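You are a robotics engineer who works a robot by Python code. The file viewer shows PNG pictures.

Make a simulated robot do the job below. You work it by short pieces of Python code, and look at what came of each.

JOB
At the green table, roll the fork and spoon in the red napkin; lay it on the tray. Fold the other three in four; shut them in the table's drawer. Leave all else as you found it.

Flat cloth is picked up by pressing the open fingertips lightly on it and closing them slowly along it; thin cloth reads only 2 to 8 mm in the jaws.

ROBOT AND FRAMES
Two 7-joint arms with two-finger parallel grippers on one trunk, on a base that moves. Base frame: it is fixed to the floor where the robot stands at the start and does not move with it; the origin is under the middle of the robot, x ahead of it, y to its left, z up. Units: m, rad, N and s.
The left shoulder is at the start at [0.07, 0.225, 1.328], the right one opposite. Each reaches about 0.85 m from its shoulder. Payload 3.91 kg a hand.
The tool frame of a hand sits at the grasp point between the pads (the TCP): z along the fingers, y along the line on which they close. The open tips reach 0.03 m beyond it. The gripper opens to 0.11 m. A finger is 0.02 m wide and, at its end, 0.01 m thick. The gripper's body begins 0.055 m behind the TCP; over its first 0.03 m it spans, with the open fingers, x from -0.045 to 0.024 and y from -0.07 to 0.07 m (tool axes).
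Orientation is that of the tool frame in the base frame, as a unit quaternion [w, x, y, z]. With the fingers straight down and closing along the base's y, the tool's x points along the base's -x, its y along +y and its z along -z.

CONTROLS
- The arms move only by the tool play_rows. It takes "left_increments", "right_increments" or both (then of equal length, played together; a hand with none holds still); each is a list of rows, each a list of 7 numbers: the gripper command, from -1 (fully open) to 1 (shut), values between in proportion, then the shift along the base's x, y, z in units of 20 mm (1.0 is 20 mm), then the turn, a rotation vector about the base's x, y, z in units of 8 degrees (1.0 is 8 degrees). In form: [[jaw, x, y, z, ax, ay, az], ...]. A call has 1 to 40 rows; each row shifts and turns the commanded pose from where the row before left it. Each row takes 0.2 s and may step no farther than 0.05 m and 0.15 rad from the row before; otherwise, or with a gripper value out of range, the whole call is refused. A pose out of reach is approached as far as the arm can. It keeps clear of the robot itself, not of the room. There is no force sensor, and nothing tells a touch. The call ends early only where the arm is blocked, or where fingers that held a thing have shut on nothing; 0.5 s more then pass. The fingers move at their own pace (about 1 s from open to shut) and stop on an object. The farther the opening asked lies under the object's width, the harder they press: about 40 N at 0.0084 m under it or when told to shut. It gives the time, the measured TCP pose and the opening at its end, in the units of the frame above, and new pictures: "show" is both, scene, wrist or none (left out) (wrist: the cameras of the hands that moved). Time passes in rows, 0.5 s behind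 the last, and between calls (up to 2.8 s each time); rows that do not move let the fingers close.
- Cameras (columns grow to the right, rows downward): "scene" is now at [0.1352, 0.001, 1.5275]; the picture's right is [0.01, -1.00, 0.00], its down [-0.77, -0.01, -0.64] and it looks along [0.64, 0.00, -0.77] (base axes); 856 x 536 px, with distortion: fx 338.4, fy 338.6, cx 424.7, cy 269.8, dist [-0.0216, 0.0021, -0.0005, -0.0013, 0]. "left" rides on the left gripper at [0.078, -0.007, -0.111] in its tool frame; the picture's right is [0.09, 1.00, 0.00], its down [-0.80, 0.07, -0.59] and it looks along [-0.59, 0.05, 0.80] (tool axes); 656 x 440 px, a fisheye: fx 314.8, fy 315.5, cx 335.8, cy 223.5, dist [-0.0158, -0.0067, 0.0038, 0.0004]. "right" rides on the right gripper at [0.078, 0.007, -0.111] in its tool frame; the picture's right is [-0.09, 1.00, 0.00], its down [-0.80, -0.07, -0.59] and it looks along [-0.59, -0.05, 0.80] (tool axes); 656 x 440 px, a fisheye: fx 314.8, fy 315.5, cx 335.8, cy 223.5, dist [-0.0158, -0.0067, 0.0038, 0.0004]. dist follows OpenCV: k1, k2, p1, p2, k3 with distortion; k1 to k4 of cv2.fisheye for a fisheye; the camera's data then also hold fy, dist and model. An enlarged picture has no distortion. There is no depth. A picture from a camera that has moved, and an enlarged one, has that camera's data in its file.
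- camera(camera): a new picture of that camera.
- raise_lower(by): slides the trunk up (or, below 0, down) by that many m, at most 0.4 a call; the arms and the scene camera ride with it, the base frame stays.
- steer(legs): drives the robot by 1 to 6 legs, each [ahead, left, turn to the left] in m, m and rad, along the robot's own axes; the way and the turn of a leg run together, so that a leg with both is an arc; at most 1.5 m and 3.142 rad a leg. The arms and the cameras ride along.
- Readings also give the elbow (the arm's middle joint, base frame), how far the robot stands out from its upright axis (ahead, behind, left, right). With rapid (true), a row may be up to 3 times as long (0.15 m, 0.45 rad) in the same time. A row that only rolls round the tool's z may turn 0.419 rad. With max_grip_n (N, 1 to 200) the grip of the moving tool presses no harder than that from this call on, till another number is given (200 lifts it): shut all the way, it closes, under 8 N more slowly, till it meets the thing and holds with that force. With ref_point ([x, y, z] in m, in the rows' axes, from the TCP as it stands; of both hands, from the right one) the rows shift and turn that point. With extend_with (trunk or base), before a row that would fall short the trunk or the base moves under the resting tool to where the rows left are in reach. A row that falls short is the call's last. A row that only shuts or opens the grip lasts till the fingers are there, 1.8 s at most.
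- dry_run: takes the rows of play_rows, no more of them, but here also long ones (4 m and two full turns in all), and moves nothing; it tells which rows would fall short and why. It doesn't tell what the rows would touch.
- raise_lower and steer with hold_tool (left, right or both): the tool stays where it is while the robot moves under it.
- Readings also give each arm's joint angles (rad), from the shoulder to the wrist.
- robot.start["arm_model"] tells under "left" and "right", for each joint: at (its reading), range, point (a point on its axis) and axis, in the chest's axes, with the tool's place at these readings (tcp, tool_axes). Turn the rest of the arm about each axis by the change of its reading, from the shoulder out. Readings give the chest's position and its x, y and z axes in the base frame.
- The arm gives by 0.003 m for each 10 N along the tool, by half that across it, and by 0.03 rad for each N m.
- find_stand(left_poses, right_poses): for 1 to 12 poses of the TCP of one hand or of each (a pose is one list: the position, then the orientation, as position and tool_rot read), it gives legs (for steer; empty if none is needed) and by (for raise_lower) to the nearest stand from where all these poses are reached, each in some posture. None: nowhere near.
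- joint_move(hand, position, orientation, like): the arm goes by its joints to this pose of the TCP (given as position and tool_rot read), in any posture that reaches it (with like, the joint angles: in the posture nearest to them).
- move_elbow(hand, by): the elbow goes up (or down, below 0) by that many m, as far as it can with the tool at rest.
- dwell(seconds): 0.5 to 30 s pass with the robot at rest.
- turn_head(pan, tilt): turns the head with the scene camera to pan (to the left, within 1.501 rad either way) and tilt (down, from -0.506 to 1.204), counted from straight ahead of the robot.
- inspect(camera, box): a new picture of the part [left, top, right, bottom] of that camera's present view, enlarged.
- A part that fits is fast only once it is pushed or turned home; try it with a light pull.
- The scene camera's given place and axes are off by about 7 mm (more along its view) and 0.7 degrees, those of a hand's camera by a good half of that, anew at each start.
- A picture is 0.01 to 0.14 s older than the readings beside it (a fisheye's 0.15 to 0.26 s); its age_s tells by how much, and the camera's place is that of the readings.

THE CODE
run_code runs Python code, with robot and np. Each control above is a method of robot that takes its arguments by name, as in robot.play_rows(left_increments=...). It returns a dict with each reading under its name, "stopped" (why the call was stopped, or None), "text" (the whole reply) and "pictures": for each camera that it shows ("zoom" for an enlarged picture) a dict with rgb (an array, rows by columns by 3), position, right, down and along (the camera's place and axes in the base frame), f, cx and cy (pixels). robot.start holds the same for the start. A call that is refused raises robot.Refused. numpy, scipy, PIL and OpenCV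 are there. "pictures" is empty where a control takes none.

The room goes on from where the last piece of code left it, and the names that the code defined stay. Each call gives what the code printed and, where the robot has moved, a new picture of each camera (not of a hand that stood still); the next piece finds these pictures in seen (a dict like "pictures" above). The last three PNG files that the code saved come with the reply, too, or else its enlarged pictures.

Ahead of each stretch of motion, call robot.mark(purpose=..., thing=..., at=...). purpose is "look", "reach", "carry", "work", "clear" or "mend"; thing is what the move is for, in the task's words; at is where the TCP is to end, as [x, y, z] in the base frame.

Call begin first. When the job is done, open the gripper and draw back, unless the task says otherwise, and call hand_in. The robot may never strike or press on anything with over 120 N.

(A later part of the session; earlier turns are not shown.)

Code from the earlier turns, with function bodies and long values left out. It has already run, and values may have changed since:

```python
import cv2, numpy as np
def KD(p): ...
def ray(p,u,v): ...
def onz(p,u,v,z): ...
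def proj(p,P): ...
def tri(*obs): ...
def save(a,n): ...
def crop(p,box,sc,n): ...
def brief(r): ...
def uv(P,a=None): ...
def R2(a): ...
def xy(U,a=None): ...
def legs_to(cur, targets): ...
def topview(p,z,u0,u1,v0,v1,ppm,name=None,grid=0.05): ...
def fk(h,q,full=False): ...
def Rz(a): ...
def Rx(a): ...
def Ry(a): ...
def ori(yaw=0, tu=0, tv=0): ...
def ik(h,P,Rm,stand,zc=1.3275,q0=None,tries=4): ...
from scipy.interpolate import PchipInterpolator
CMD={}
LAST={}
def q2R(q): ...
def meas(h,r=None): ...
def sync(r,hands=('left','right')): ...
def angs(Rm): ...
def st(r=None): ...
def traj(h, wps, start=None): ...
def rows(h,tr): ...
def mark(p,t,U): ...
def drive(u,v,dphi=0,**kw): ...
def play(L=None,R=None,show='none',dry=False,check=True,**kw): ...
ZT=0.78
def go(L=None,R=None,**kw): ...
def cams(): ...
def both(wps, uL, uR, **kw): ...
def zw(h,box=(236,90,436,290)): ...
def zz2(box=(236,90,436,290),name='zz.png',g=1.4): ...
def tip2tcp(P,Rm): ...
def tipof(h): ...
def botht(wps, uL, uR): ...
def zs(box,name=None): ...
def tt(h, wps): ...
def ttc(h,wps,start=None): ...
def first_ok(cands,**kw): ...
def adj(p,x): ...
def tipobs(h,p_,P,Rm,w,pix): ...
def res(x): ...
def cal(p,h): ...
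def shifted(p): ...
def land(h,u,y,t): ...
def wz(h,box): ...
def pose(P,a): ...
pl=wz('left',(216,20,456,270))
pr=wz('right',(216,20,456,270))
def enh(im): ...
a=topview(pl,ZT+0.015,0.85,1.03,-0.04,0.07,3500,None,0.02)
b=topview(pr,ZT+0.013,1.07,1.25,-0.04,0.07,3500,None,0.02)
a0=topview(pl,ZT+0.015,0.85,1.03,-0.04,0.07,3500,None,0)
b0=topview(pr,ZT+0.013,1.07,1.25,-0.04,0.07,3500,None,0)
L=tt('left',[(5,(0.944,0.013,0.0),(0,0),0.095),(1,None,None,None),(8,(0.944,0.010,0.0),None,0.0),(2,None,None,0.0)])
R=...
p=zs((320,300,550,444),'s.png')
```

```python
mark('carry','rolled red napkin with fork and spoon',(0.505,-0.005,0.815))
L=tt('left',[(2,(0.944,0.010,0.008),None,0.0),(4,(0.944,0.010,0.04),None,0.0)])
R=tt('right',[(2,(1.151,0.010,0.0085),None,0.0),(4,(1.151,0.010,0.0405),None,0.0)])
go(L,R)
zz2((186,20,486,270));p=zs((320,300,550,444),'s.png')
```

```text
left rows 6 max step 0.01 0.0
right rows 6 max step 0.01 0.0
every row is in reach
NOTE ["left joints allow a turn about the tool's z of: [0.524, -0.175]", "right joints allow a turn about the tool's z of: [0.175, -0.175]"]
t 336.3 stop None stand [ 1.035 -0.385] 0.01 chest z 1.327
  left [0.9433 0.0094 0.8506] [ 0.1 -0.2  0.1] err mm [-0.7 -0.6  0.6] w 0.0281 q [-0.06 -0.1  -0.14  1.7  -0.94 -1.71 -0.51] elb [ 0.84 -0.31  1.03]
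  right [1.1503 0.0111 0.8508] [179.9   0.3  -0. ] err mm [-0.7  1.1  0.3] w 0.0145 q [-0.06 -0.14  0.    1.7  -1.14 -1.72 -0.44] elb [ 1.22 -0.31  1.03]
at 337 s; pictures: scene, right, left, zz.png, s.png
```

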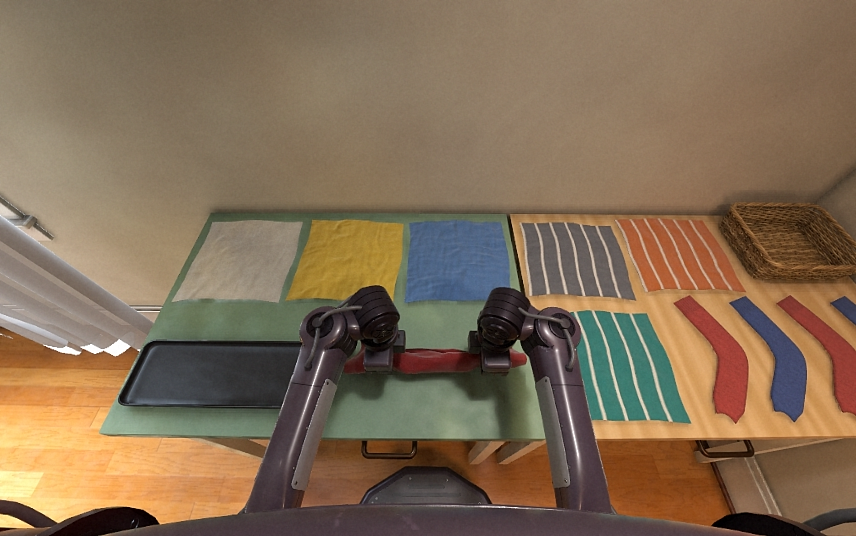

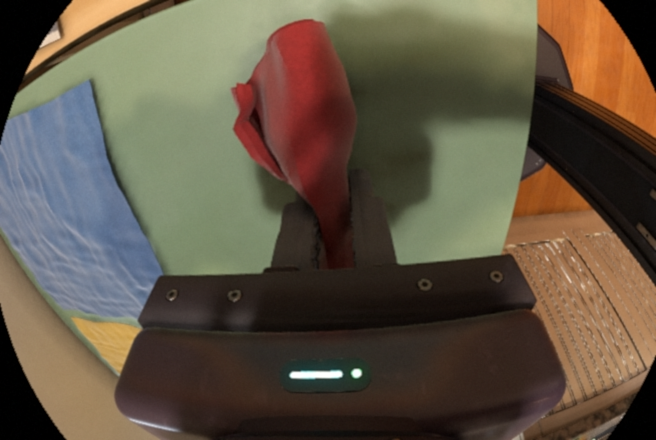

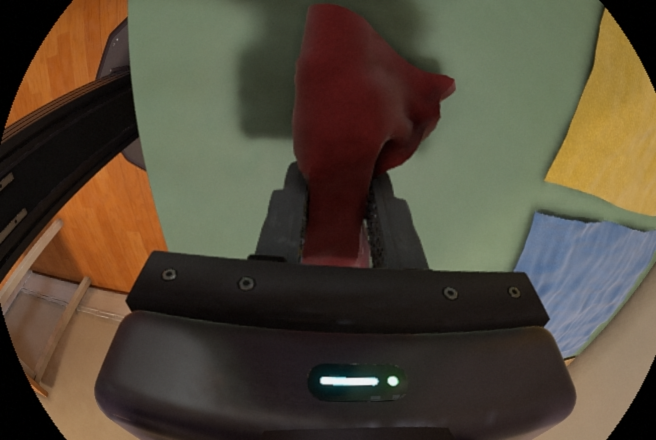

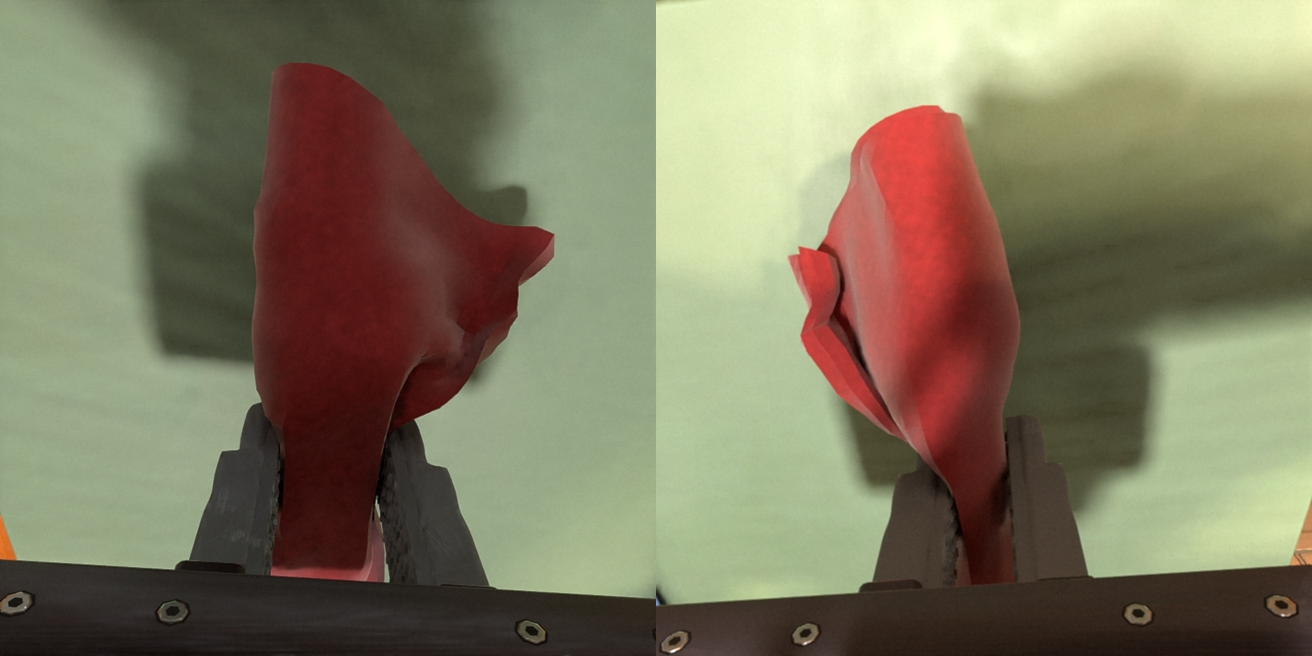

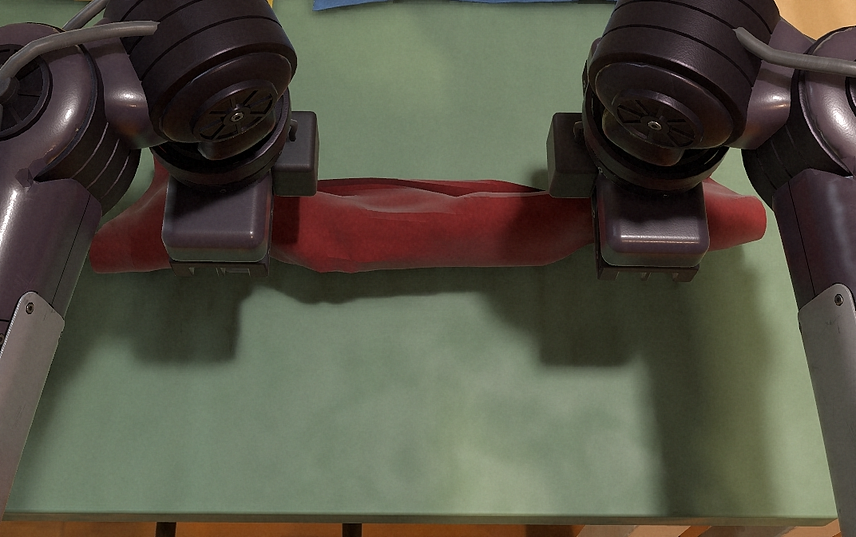

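```python
L=tt('left',[(3,(0.944,0.020,0.062),(0,5),0.0)])
R=tt('right',[(3,(1.151,0.020,0.0625),(180,5),0.0)])
go(L,R)
old={h:meas(h) for h in CMD};oc={h:list(CMD[h]) for h in CMD}
r=drive(0.875,-0.37,0.38)
print(CMD)
```

```text
left rows 3 max step 0.0077 0.029
right rows 3 max step 0.0077 0.029
every row is in reach
NOTE ["left joints allow a turn about the tool's z of: [0.873, -0.175]", "right joints allow a turn about the tool's z of: [0.175, -0.349]"]
t 337.6 stop None stand [ 1.035 -0.385] 0.01 chest z 1.3271
  left [0.9433 0.0159 0.8731] [0.1 4.9 0.3] err mm [-0.7 -1.5  1.2] w 0.0281 q [-0.07 -0.06 -0.18  1.78 -0.94 -1.69 -0.47] elb [ 0.83 -0.32  1.03]
  right [1.1505 0.0183 0.873 ] [179.9   5.   -0. ] err mm [-0.5  1.   0.6] w 0.0142 q [-0.08 -0.12 -0.03  1.79 -1.15 -1.71 -0.41] elb [ 1.22 -0.31  1.03]
t 339.6 stop None stand [ 0.875 -0.369] 0.375 chest z 1.3271
  left [ 0.6431 -0.0288  0.8724] [21.4  4.4  2. ] err mm [0. 0. 0.] w 0.0281 q [-0.07 -0.06 -0.18  1.78 -0.94 -1.69 -0.47] elb [ 0.66 -0.38  1.03]
  right [0.8351 0.0482 0.8727] [-159.     4.7    1.7] err mm [0. 0. 0.] w 0.014 q [-0.08 -0.12 -0.03  1.79 -1.15 -1.7  -0.41] elb [ 1.02 -0.24  1.03]
{'left': [array([ 0.6431, -0.0288,  0.8724]), array([[-0.9305, -0.3647, -0.0347],
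       [-0.3664,  0.9274,  0.0759],
       [ 0.0045,  0.0833, -0.9965]]), 0.0], 'right': [array([0.8351, 0.0482, 0.8727]), array([[ 0.9329,  0.359 , -0.0293],
       [ 0.3602, -0.9292,  0.0827],
       [ 0.0025, -0.0877, -0.9961]]), 0.0]}
at 340 s; pictures: scene, right, left
```

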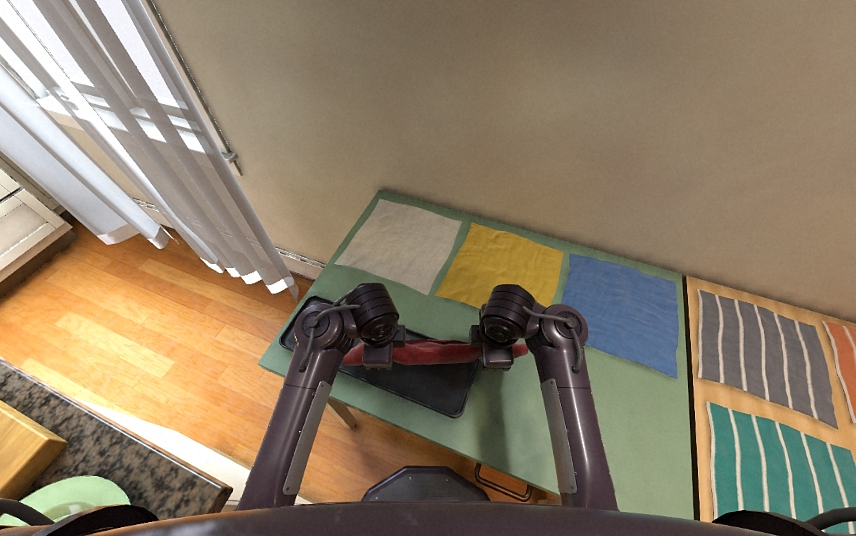

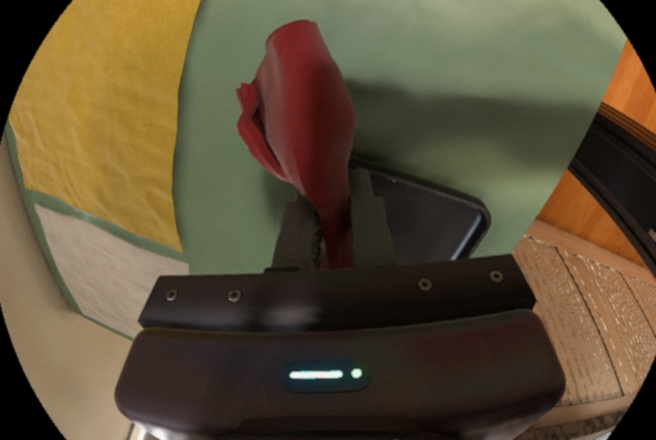

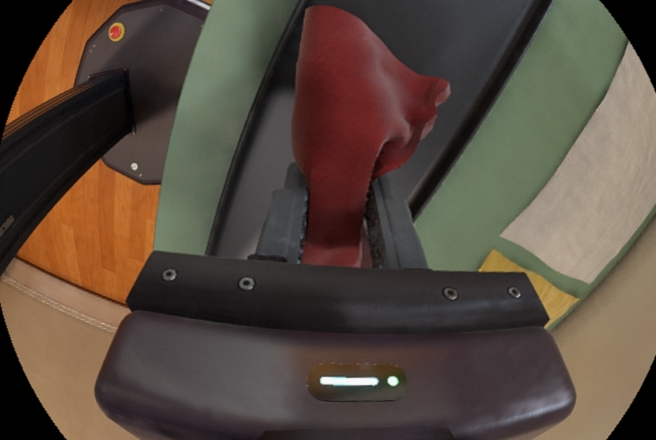

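```python
def rigid(wps,half=0.1035,start=None):
    # wps: (rows, centre (u,v,tip height), yaw, tu); both hands keep their distance; left yaw 0 / right yaw 180 about the roll's axis
    if start is None:
        tl_=CMD['left'][0]+0.03*CMD['left'][1][:,2];tr_=CMD['right'][0]+0.03*CMD['right'][1][:,2];c=(tl_+tr_)/2;d=tr_-tl_
        yaw=np.degrees(np.arctan2(d[1],d[0]));zz_=Rz(-np.radians(yaw))@CMD['left'][1][:,2];tu=np.degrees(np.arctan2(zz_[1],-zz_[2]))
        start=[c[0],c[1],c[2]-ZT,yaw,tu]
    T=[0];X=[start]
    for n,c,y,t in wps: T.append(T[-1]+n);X.append([c[0],c[1],c[2],y,t])
    Xi=PchipInterpolator(T,np.array(X))(np.arange(1,T[-1]+1));L=[];R=[]
    for u,v,hh,y,t in Xi:
        G=Rz(np.radians(y))@Rx(np.radians(t));c=np.array([u,v,ZT+hh])
        for s,out,y0,h in ((-1,L,0,'left'),(1,R,180,'right')):
            Rm=G@ori(y0);out.append([tip2tcp(c+s*half*G[:,0],Rm),Rm,CMD[h][2]])
    return L,R
L,R=rigid([(9,(0.6075,-0.022,0.052),0,-8)])
go(L,R)
p=zs((290,280,520,424),'s.png');topview(shifted(p),ZT+0.018,0.34,0.88,-0.13,0.12,1800,'c.png')
zz2((136,0,536,270))
```

```text
left rows 9 max step 0.0166 0.049
right rows 9 max step 0.0161 0.049
every row is in reach
NOTE ["left joints allow a turn about the tool's z of: [0.524, -0.873]", "right joints allow a turn about the tool's z of: [0.175, 0.0]"]
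t 343.8 stop None stand [ 0.875 -0.369] 0.375 chest z 1.3271
  left [ 0.5039 -0.0179  0.8613] [-0.1 -8.   0.1] err mm [-0.1 -0.1 -0.4] w 0.0281 q [ 0.2  -0.12  0.23  1.47 -0.93 -1.87 -1.23] elb [ 0.64 -0.3   1.04]
  right [ 0.7111 -0.0176  0.8615] [-180.    -7.9    0.3] err mm [ 0.1  0.2 -0.2] w 0.0139 q [ 0.03 -0.14 -0.54  1.58  0.04 -1.76 -0.68] elb [ 1.   -0.21  1.03]
at 344 s; pictures: scene, right, left, s.png, c.png, zz.png
```

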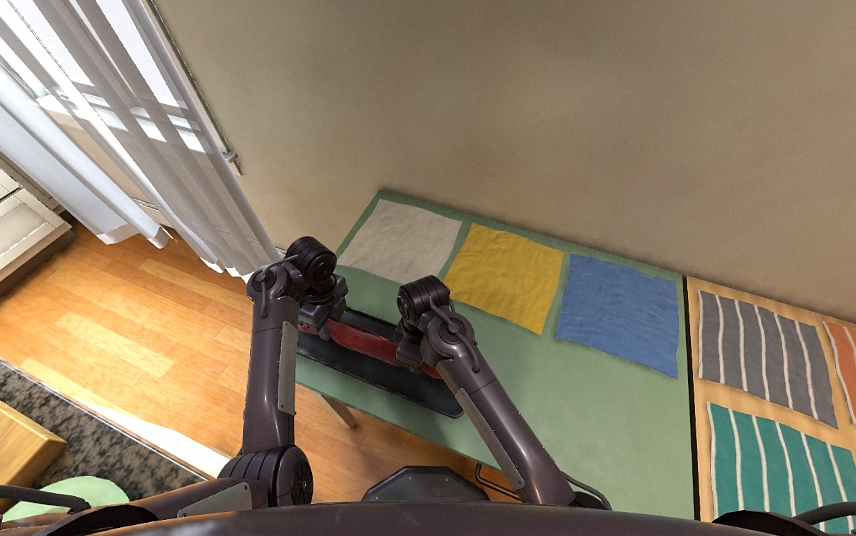

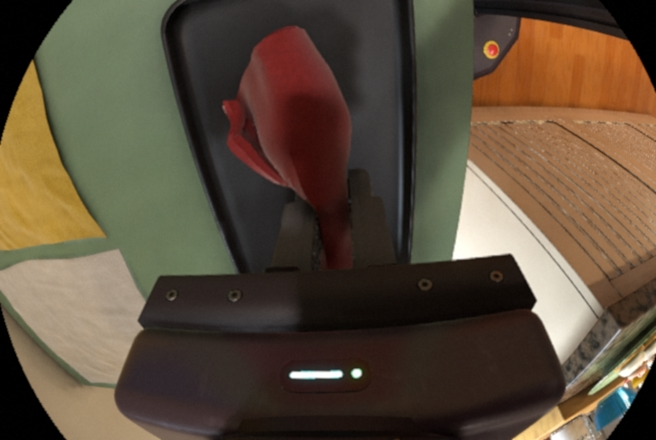

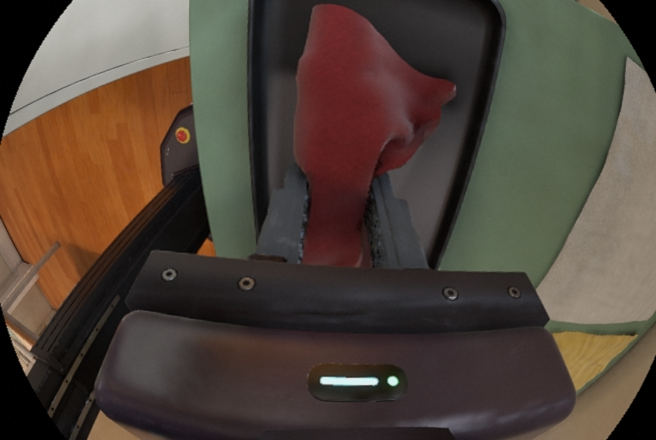

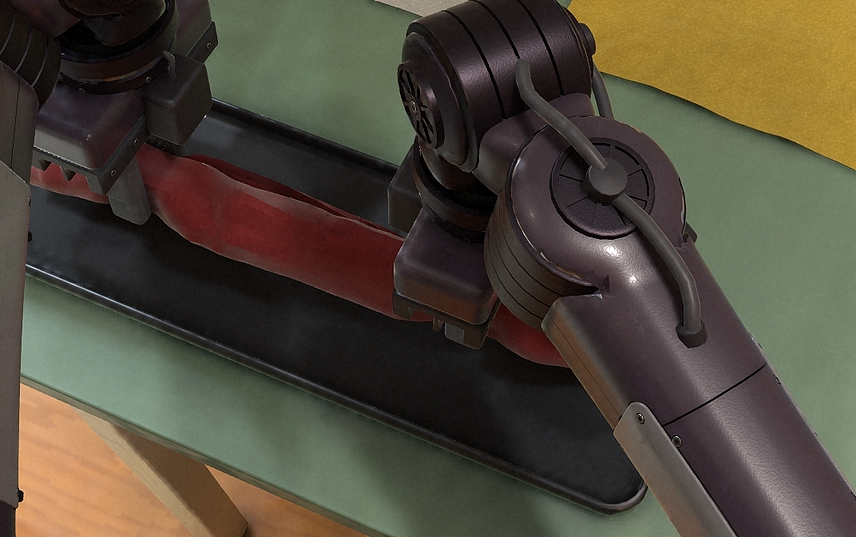

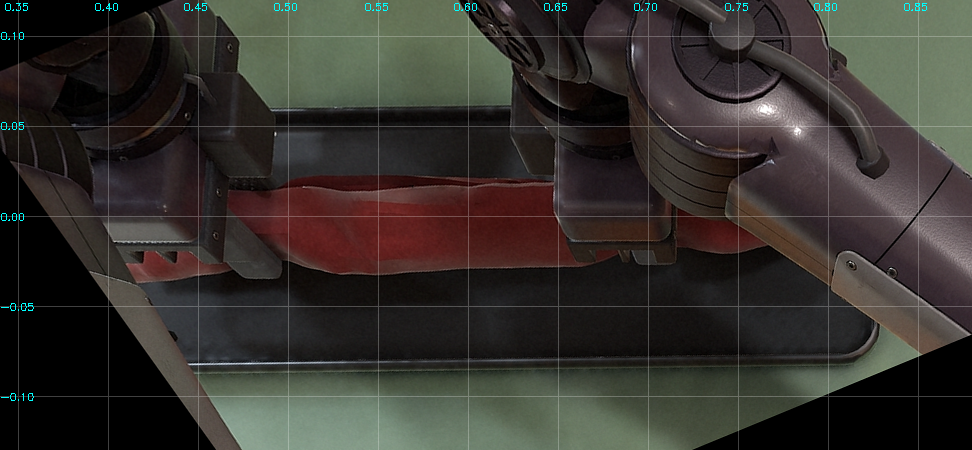

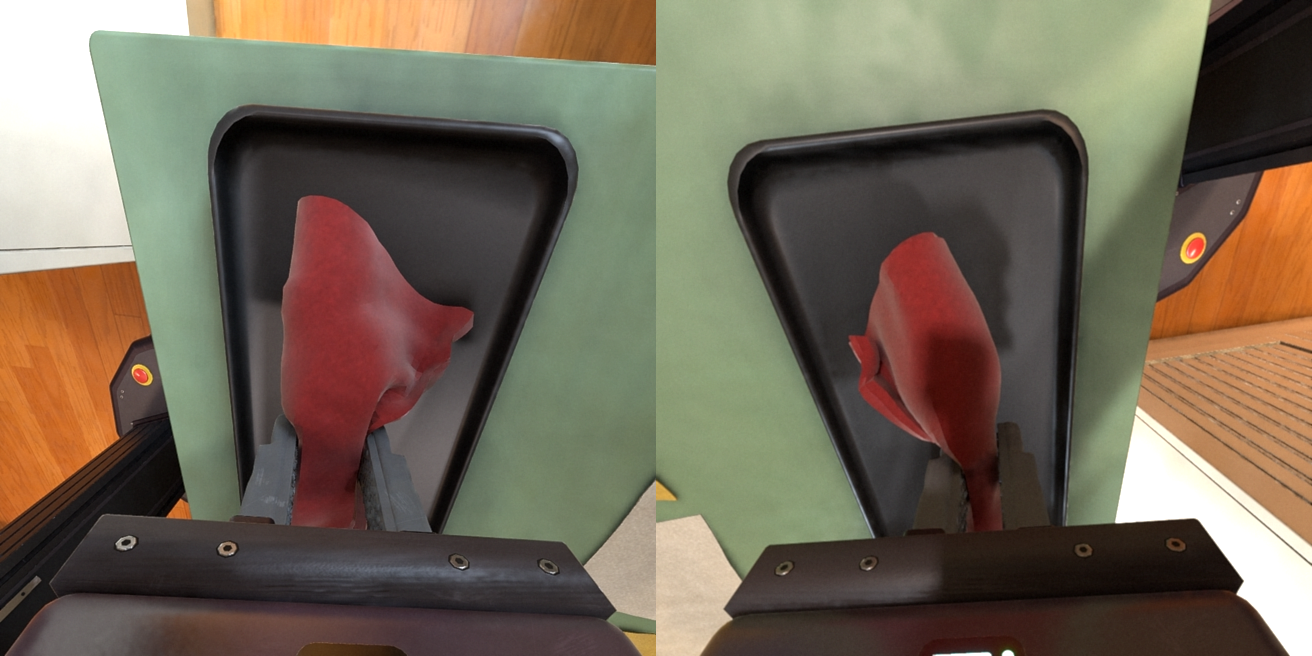

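```python
for t in (-30,-25,-20,-15):
    L,R=rigid([(4,(0.6075,-0.040,0.034),0.8,t*0.7),(3,(0.6075,-0.036,0.020),0.8,t),(5,(0.6075,-0.012,0.0155),0.8,t)])
    print(t);d=play(L,R,dry=True)
    if 'every row' in d['text']: break
```

```text
-30
left rows 12 max step 0.0077 0.065
right rows 12 max step 0.007 0.065
right hand would fall short: row 1, 2, 3, 4, 5, 6, 7, 11 (row 1: the arm would meet the robot's body; short by 0.007 m and 0.052 rad; another posture of the arm reaches the last pose; with extend_with the robot looks for a place from which the rows are in reach)
-25
left rows 12 max step 0.008 0.054
right rows 12 max step 0.0072 0.054
right hand would fall short: row 3, 4, 5, 6, 7, 8, 9, 10, 11, 12 (row 3: the arm would meet the robot's body; short by 0.005 m and 0.035 rad; another posture of the arm reaches the last pose; with extend_with the robot looks for a place from which the rows are in reach)
-20
left rows 12 max step 0.0084 0.044
right rows 12 max step 0.0075 0.044
right hand would fall short: row 3, 4, 5, 6, 7, 9, 10, 11, 12 (row 3: the arm would meet the robot's body; short by 0.005 m and 0.017 rad; another posture of the arm reaches the last pose; with extend_with the robot looks for a place from which the rows are in reach)
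-15
left rows 12 max step 0.0088 0.034
right rows 12 max step 0.0079 0.034
right hand would fall short: row 5, 6, 7, 9, 10, 11, 12 (row 5: the arm would meet the robot's body; short by 0.006 m and 0.035 rad; another posture of the arm reaches the last pose; with extend_with the robot looks for a place from which the rows are in reach)
at 344 s; pictures: scene
```

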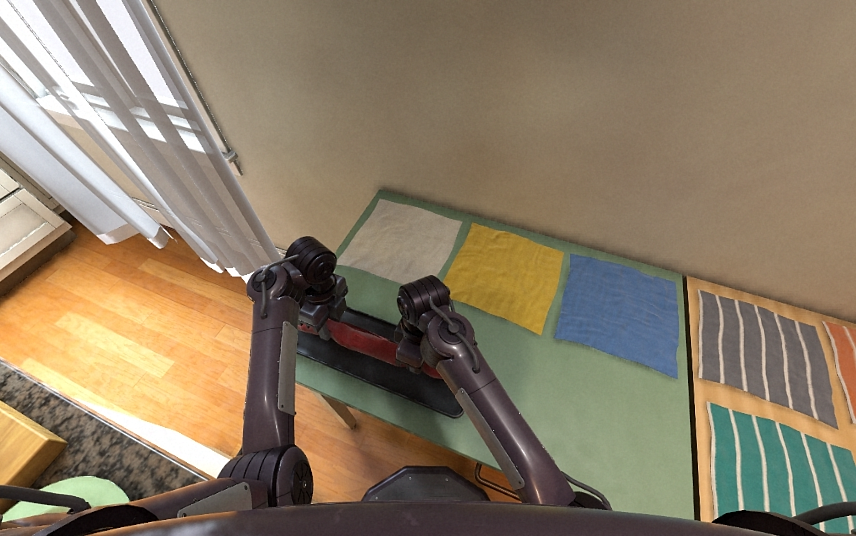

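```python
for t in (-13,-11,-9):
    L,_=rigid([(4,(0.6075,-0.036,0.030),0.8,-14),(3,(0.6075,-0.032,0.016),0.8,-18),(5,(0.6075,-0.010,0.0135),0.8,-18)])
    _,R=rigid([(4,(0.6075,-0.034,0.028),0.8,-9),(3,(0.6075,-0.030,0.013),0.8,t),(5,(0.6075,-0.008,0.0095),0.8,t)])
    print(t);d=play(L,R,dry=True)
    if 'every row' in d['text']: break
```

```text
-13
left rows 12 max step 0.0081 0.029
right rows 12 max step 0.0078 0.032
right hand would fall short: row 4, 5, 6, 7, 11, 12 (row 4: the arm would meet the robot's body; short by 0.004 m and 0.0 rad; another posture of the arm reaches the last pose; with extend_with the robot looks for a place from which the rows are in reach)
-11
left rows 12 max step 0.0081 0.029
right rows 12 max step 0.0078 0.015
right hand would fall short: row 4, 5, 6, 7, 11, 12 (row 4: the arm would meet the robot's body; short by 0.004 m and 0.0 rad; another posture of the arm reaches the last pose; with extend_with the robot looks for a place from which the rows are in reach)
-9
left rows 12 max step 0.0081 0.029
right rows 12 max step 0.0077 0.008
right hand would fall short: row 5, 6, 7, 9, 10, 11, 12 (row 5: the arm would meet the robot's body; short by 0.005 m and 0.0 rad; another posture of the arm reaches the last pose; with extend_with the robot looks for a place from which the rows are in reach)
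at 344 s; pictures: scene
```

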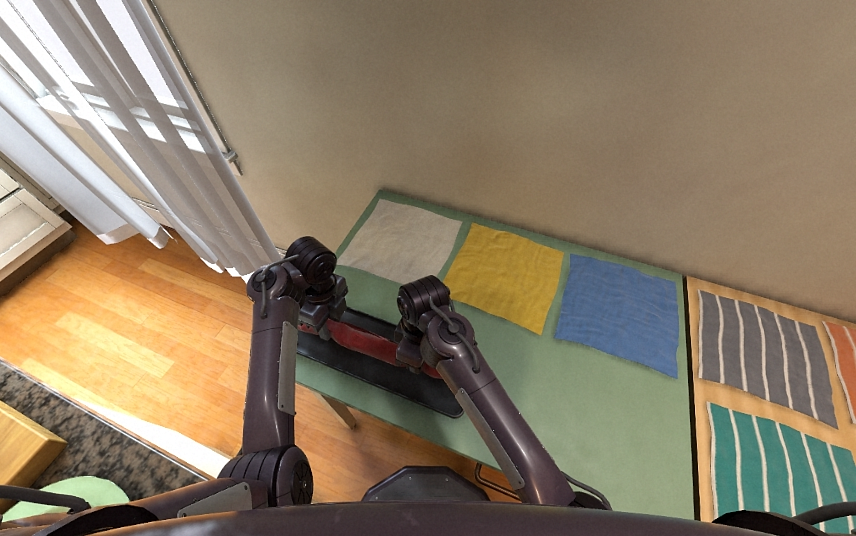

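```python
for (u0,v0,t) in ((0.6075,-0.022,-8),(0.6075,-0.022,-4),(0.6075,-0.022,0),(0.612,-0.022,-8),(0.612,-0.03,-4),(0.6075,-0.022,-14),(0.6075,-0.022,-22)):
    _,R=rigid([(4,(u0,v0,0.028),0.8,(t-8)/2),(3,(u0,v0+0.002,0.013),0.8,t),(5,(u0,-0.004,0.0095),0.8,t)])
    print(u0,v0,t);d=play(None,R,dry=True)
```

```text
0.6075 -0.022 -8
right rows 12 max step 0.0065 0.005
right hand would fall short: row 6, 7, 10, 11, 12 (row 6: the arm would meet the robot's body; short by 0.006 m and 0.0 rad; another posture of the arm reaches the last pose; with extend_with the robot looks for a place from which the rows are in reach)
0.6075 -0.022 -4
right rows 12 max step 0.0064 0.015
every row is in reach
0.6075 -0.022 0
right rows 12 max step 0.0064 0.029
every row is in reach
0.612 -0.022 -8
right rows 12 max step 0.0067 0.005
right hand would fall short: row 10, 11, 12 (row 10: the arm would meet the robot's body; short by 0.003 m and 0.0 rad; another posture of the arm reaches the last pose; with extend_with the robot looks for a place from which the rows are in reach)
0.612 -0.03 -4
right rows 12 max step 0.0072 0.015
every row is in reach
0.6075 -0.022 -14
right rows 12 max step 0.0065 0.022
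right hand would fall short: row 3, 4, 5, 6, 7, 10, 11, 12 (row 3: the arm would meet the robot's body; short by 0.006 m and 0.017 rad; another posture of the arm reaches the last pose; with extend_with the robot looks for a place from which the rows are in reach)
0.6075 -0.022 -22
right rows 12 max step 0.0067 0.051
right hand would fall short: row 1, 2, 3, 4, 5, 6, 7 (row 1: the arm would meet the robot's body; short by 0.007 m and 0.035 rad; another posture of the arm reaches the last pose; with extend_with the robot looks for a place from which the rows are in reach)
at 344 s; pictures: scene
```

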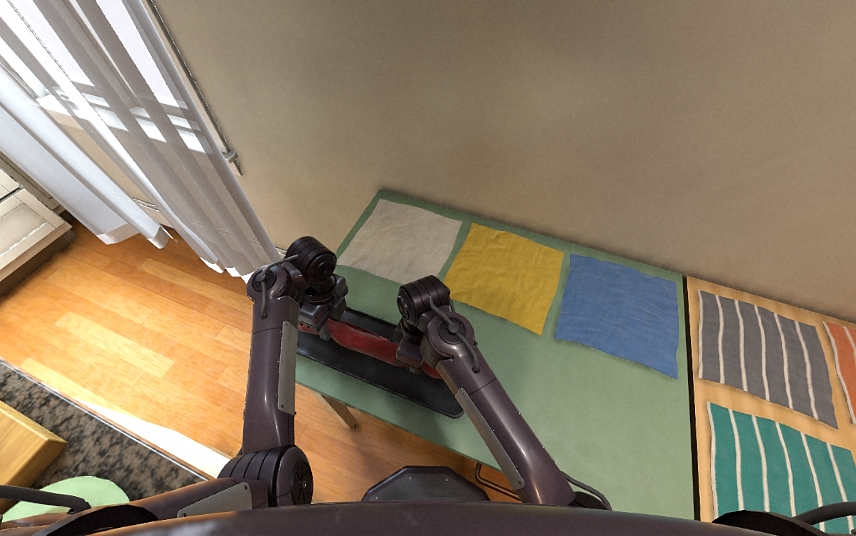

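```python
r=robot.move_elbow(hand='right',by=0.025);LAST['r']=r;st(r)
for t in (-24,-20,-16,-12):
    L,_=rigid([(4,(0.6075,-0.036,0.030),0.8,-15),(3,(0.6075,-0.032,0.017),0.8,-20),(5,(0.6075,-0.010,0.014),0.8,-20)])
    _,R=rigid([(4,(0.6075,-0.036,0.028),0.8,(t-8)/2),(3,(0.6075,-0.032,0.014),0.8,t),(5,(0.6075,-0.010,0.0115),0.8,t)])
    print(t);d=play(L,R,dry=True)
    if 'every row' in d['text']: break
```

```text
t 345.5 stop None stand [ 0.875 -0.369] 0.375 chest z 1.3266
  left [ 0.5045 -0.0179  0.8613] [-0.1 -8.   0.1] err mm [ 0.5 -0.  -0.4] w 0.0281 q [ 0.2  -0.12  0.23  1.48 -0.93 -1.87 -1.23] elb [ 0.64 -0.3   1.04]
  right [ 0.7111 -0.0173  0.8615] [-179.8   -7.9    0.3] err mm [ 0.1  0.5 -0.2] w 0.0139 q [ 0.26 -0.08 -0.9   1.41  1.26 -1.87 -1.55] elb [ 0.99 -0.15  1.04]
-24
left rows 12 max step 0.0081 0.036
right rows 12 max step 0.008 0.058
right hand would fall short: row 3, 4, 5, 6, 7, 9, 10, 11, 12 (row 3: the arm would meet the robot's body; short by 0.006 m and 0.035 rad; another posture of the arm reaches the last pose; with extend_with the robot looks for a place from which the rows are in reach)
-20
left rows 12 max step 0.0081 0.036
right rows 12 max step 0.008 0.044
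right hand would fall short: row 3, 4, 5, 6, 7, 9, 10, 11, 12 (row 3: the arm would meet the robot's body; short by 0.006 m and 0.035 rad; another posture of the arm reaches the last pose; with extend_with the robot looks for a place from which the rows are in reach)
-16
left rows 12 max step 0.0081 0.036
right rows 12 max step 0.0081 0.029
right hand would fall short: row 3, 4, 5, 6, 7, 10, 11, 12 (row 3: the arm would meet the robot's body; short by 0.005 m and 0.017 rad; another posture of the arm reaches the last pose; with extend_with the robot looks for a place from which the rows are in reach)
-12
left rows 12 max step 0.0081 0.036
right rows 12 max step 0.0083 0.015
right hand would fall short: row 4, 5, 6, 7, 11, 12 (row 4: the arm would meet the robot's body; short by 0.006 m and 0.017 rad; another posture of the arm reaches the last pose; with extend_with the robot looks for a place from which the rows are in reach)
at 346 s; pictures: scene
```

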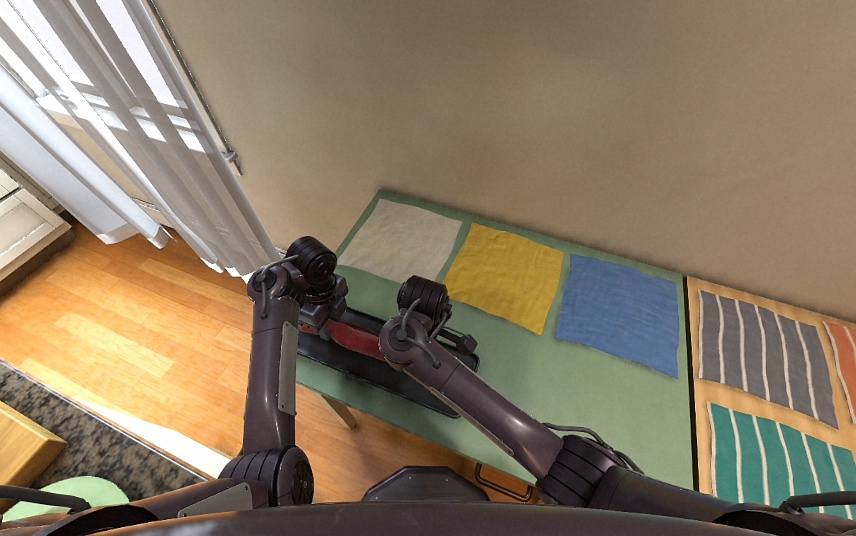

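```python
c=[]
for t,v0 in ((-9,-0.032),(-6,-0.032),(-4,-0.03),(-4,-0.024),(0,-0.028)):
    L,_=rigid([(4,(0.6085,v0-0.004,0.028),0.8,-11),(3,(0.6085,v0-0.002,0.012),0.8,-13),(5,(0.6085,-0.010,0.0105),0.8,-13)])
    _,R=rigid([(4,(0.6085,v0-0.002,0.026),0.8,(t-8)/2),(3,(0.6085,v0,0.009),0.8,t),(5,(0.6085,-0.008,0.007),0.8,t)])
    c.append((L,R))
L,R=first_ok(c)
play(L,R)
p=zs((290,280,520,424),'s.png');zz2((136,0,536,270))
```

```text
left rows 12 max step 0.0085 0.015
right rows 12 max step 0.008 0.006
right hand would fall short: row 6, 7, 9, 10, 11, 12 (row 6: the arm would meet the robot's body; short by 0.007 m and 0.0 rad; another posture of the arm reaches the last pose; with extend_with the robot looks for a place from which the rows are in reach)
left rows 12 max step 0.0085 0.015
right rows 12 max step 0.0081 0.007
every row is in reach
NOTE ["left joints allow a turn about the tool's z of: [2.269, -1.047]", "right joints allow a turn about the tool's z of: [0.175, -1.92]"]
t 349.6 stop None stand [ 0.875 -0.369] 0.375 chest z 1.3275
  left [ 0.5054 -0.0049  0.8199] [  0.8 -12.8  -0.3] err mm [ 0.5 -0.2  0.2] w 0.0279 q [ 0.29 -0.03  0.11  1.22 -0.86 -1.77 -1.16] elb [ 0.61 -0.29  1.05]
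  right [ 0.7119 -0.004   0.8178] [-179.1   -6.2    0.1] err mm [-0.1 -0.6  1. ] w 0.0139 q [ 0.08 -0.14 -0.6   1.42  0.4  -1.62 -0.99] elb [ 0.99 -0.2   1.03]
at 350 s; pictures: scene, right, left, s.png, zz.png
```

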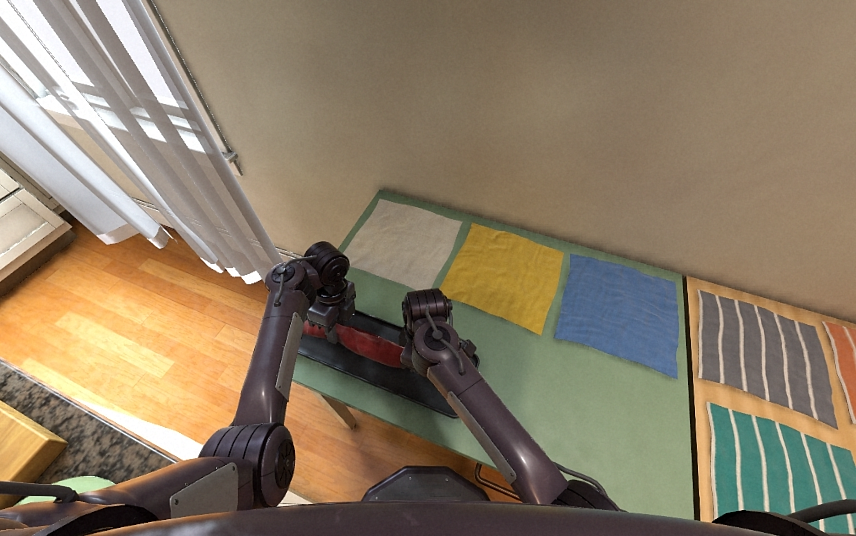

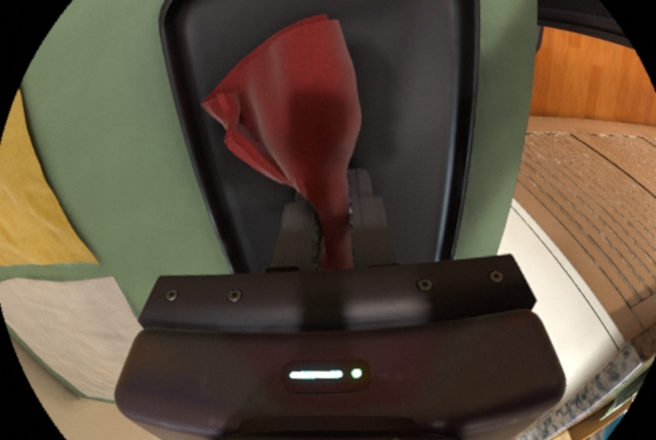

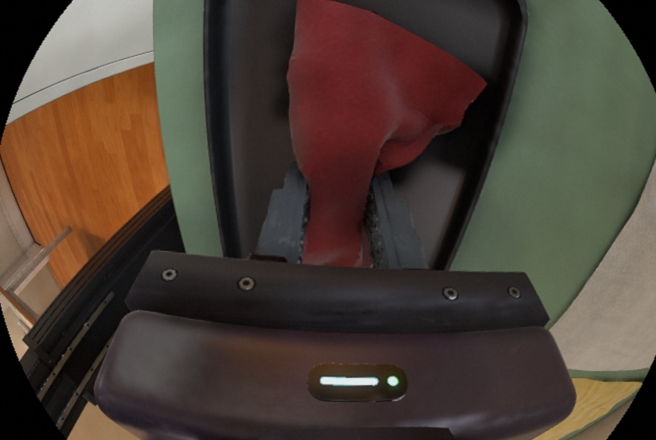

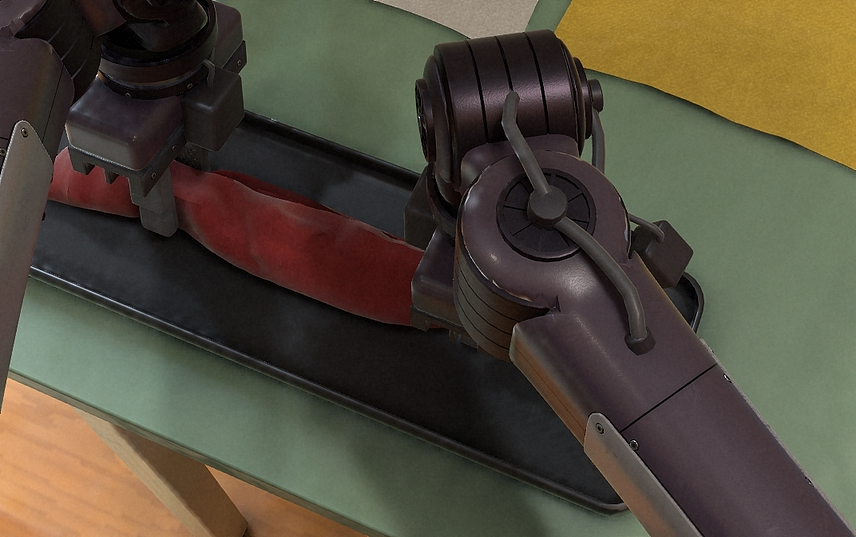

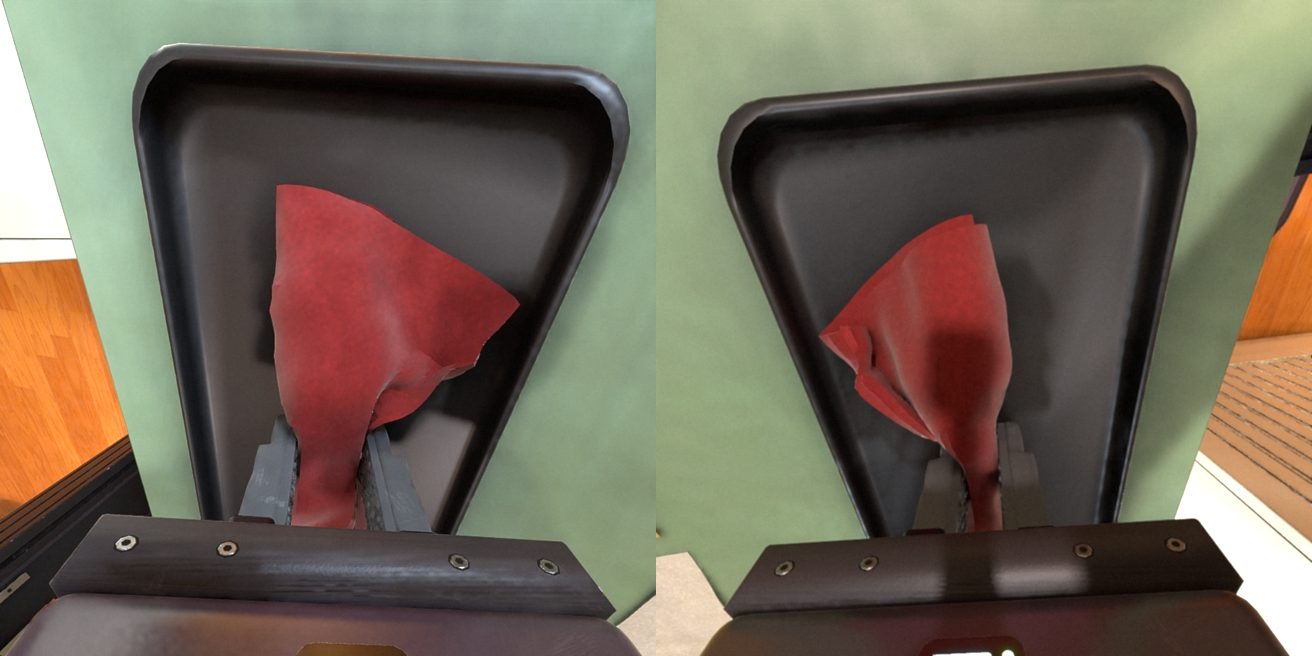

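```python
mark('clear','rolled red napkin on the tray',(0.52,0.0,0.90))
c=[]
for t in (-6,-3):
    L=tt('left',[(5,(0.505,-0.008,0.012),(0.8,-10),0.055),(1,None,None,None),(5,(0.507,0.0,0.075),(0.8,0),0.06)])
    R=tt('right',[(5,(0.712,0.004,0.009),(180.8,t),0.048),(1,None,None,None),(5,(0.716,0.008,0.075),(180.8,2),0.055)])
    c.append((L,R))
L,R=first_ok(c);play(L,R)
p=zs((290,280,520,424),'s.png');zz2((136,0,536,270))
```

```text
left rows 11 max step 0.0215 0.035
right rows 11 max step 0.0224 0.028
every row is in reach
NOTE ["left joints allow a turn about the tool's z of: [0.175, -1.047]", "right joints allow a turn about the tool's z of: [0.175, -2.443]"]
t 352.6 stop None stand [ 0.875 -0.369] 0.375 chest z 1.3268
  left [ 0.5077 -0.0004  0.8849] [ 0.9  0.1 -0. ] err mm [ 0.7 -0.4 -0.1] w 0.0588 q [ 0.18 -0.16  0.25  1.58 -0.95 -1.81 -1.23] elb [ 0.65 -0.3   1.04]
  right [0.7163 0.0064 0.885 ] [-179.2    2.1   -0.1] err mm [ 0.3 -0.5  0. ] w 0.0557 q [ 0.12  0.   -0.74  1.66  0.32 -1.74 -0.78] elb [ 1.03 -0.18  1.03]
at 353 s; pictures: scene, right, left, s.png, zz.png
```

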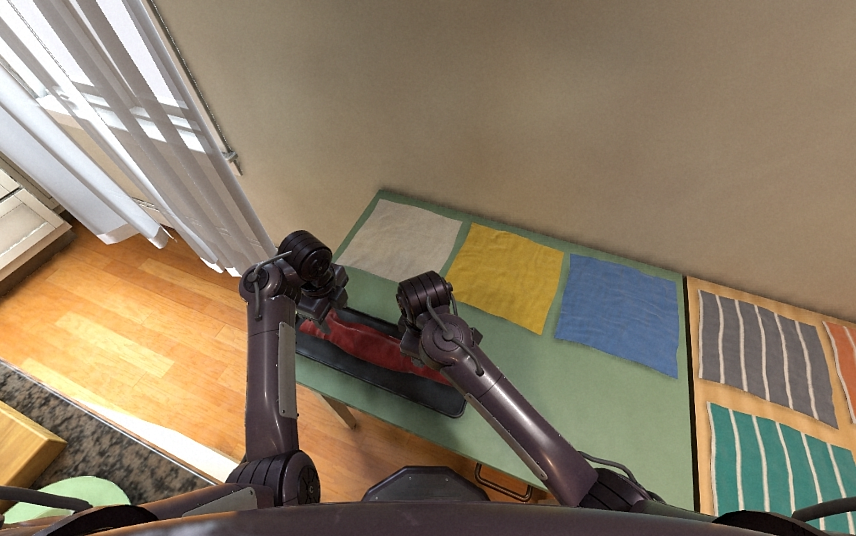

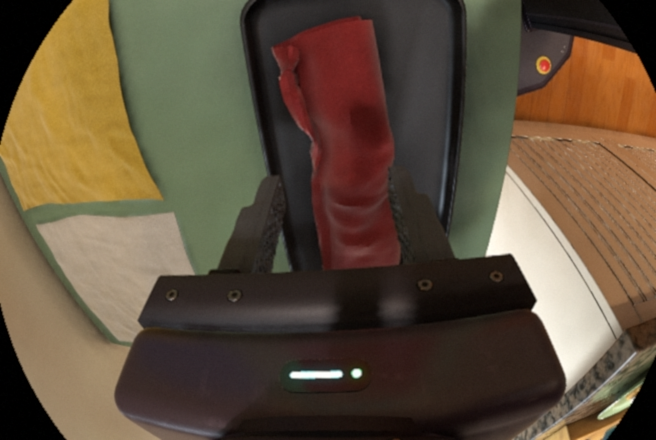

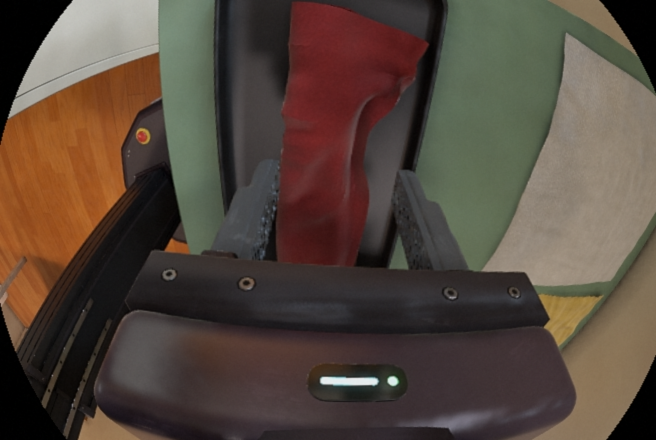

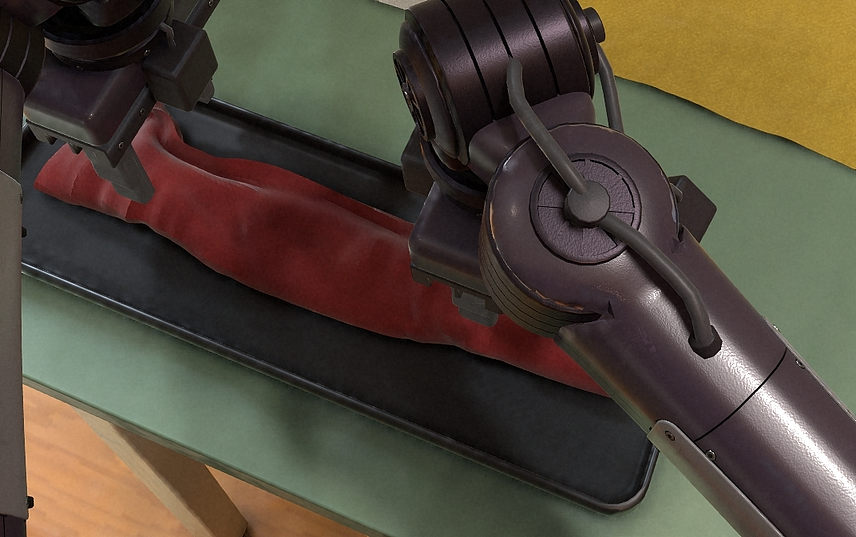

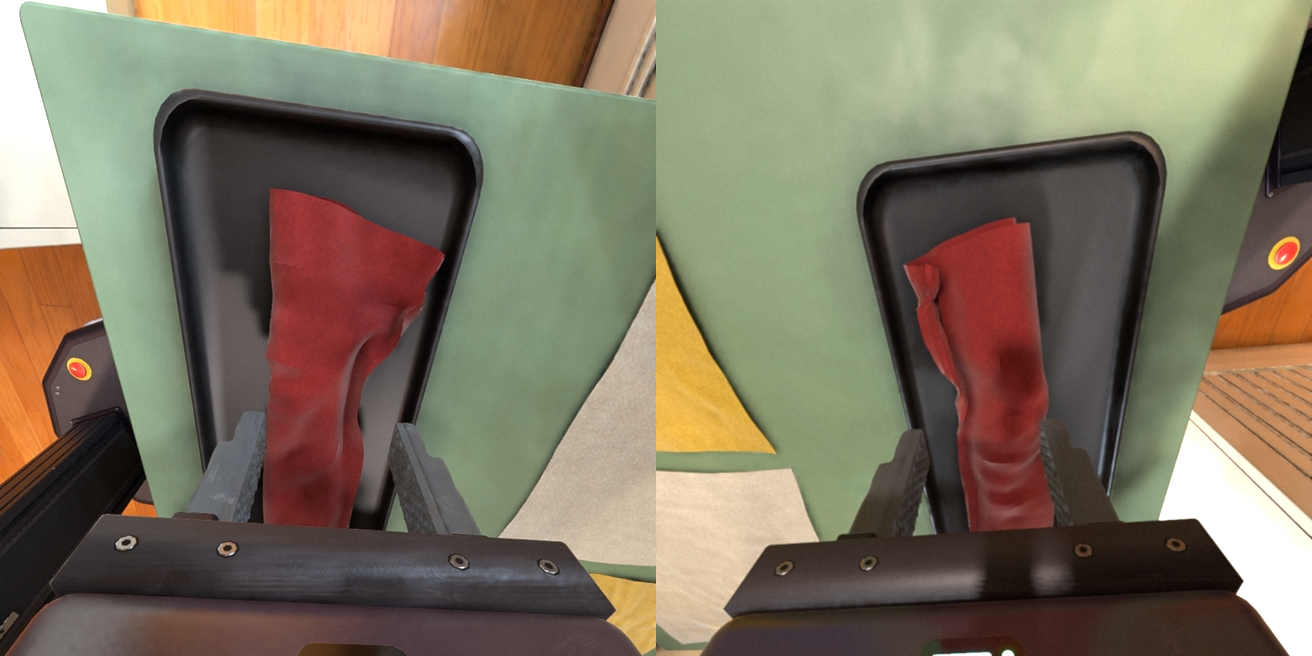

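```python
print(LAST['r']['text'])
c=cams();b0=LAST['r']['robot x, y, heading']
ims=[]
for h in ('left','right'):
    im=np.clip(c[h]['rgb'].astype(float)*1.8,0,255).astype(np.uint8).copy()
    for x,col in ((0.0,(255,0,0)),(-0.1,(0,255,0)),(-0.2,(0,128,255))):
        P=np.array([[b0[0]+x*np.cos(b0[2]),b0[1]+x*np.sin(b0[2]),z] for z in np.arange(0.2,1.3,0.05)])
        for q,z in zip(proj(c[h],P),P[:,2]): cv2.circle(im,(int(q[0]),int(q[1])),3 if abs(z-0.75)<0.01 else 1,col,-1)
    ims.append(im)
save(np.hstack(ims),'a.png')
p=zs((320,180,580,343),'s.png');topview(shifted(p),ZT,0.34,0.98,0.10,0.52,1600,'c.png')
```

```text
time_s: 352.6
left_position: [0.5052, 0.0503, 0.8849]
left_tool_rot: [0.0, -0.058, 0.998, 0.001]
left_grip_width: 0.0588
left_joint angles: [0.18, -0.155, 0.253, 1.578, -0.949, -1.808, -1.225]
left_elbow: [0.679, -0.238, 1.038]
right_position: [0.7121, 0.0779, 0.885]
right_tool_rot: [-0.018, 0.998, 0.057, 0.0]
right_grip_width: 0.0557
right_joint angles: [0.122, 0.005, -0.738, 1.662, 0.318, -1.74, -0.782]
right_elbow: [1.04, -0.073, 1.031]
left joints allow a turn about the tool's z of: [0.175, -1.047]
right joints allow a turn about the tool's z of: [0.175, -2.443]
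trunk travel left (down, up): [-0.822, 0.118]
robot x, y, heading: [0.9078, -0.2793, 2.046]
stands out: [0.54, 0.26, 0.31, 0.29]
chest position: [0.9043, -0.2758, 1.3268]
chest axes: [[-0.4623, 0.8867, -0.0032], [-0.8867, -0.4623, -0.0006], [-0.002, 0.0025, 1.0]]
head pan, tilt: [0.0, 0.949]
at 353 s; pictures: a.png, s.png, c.png
```

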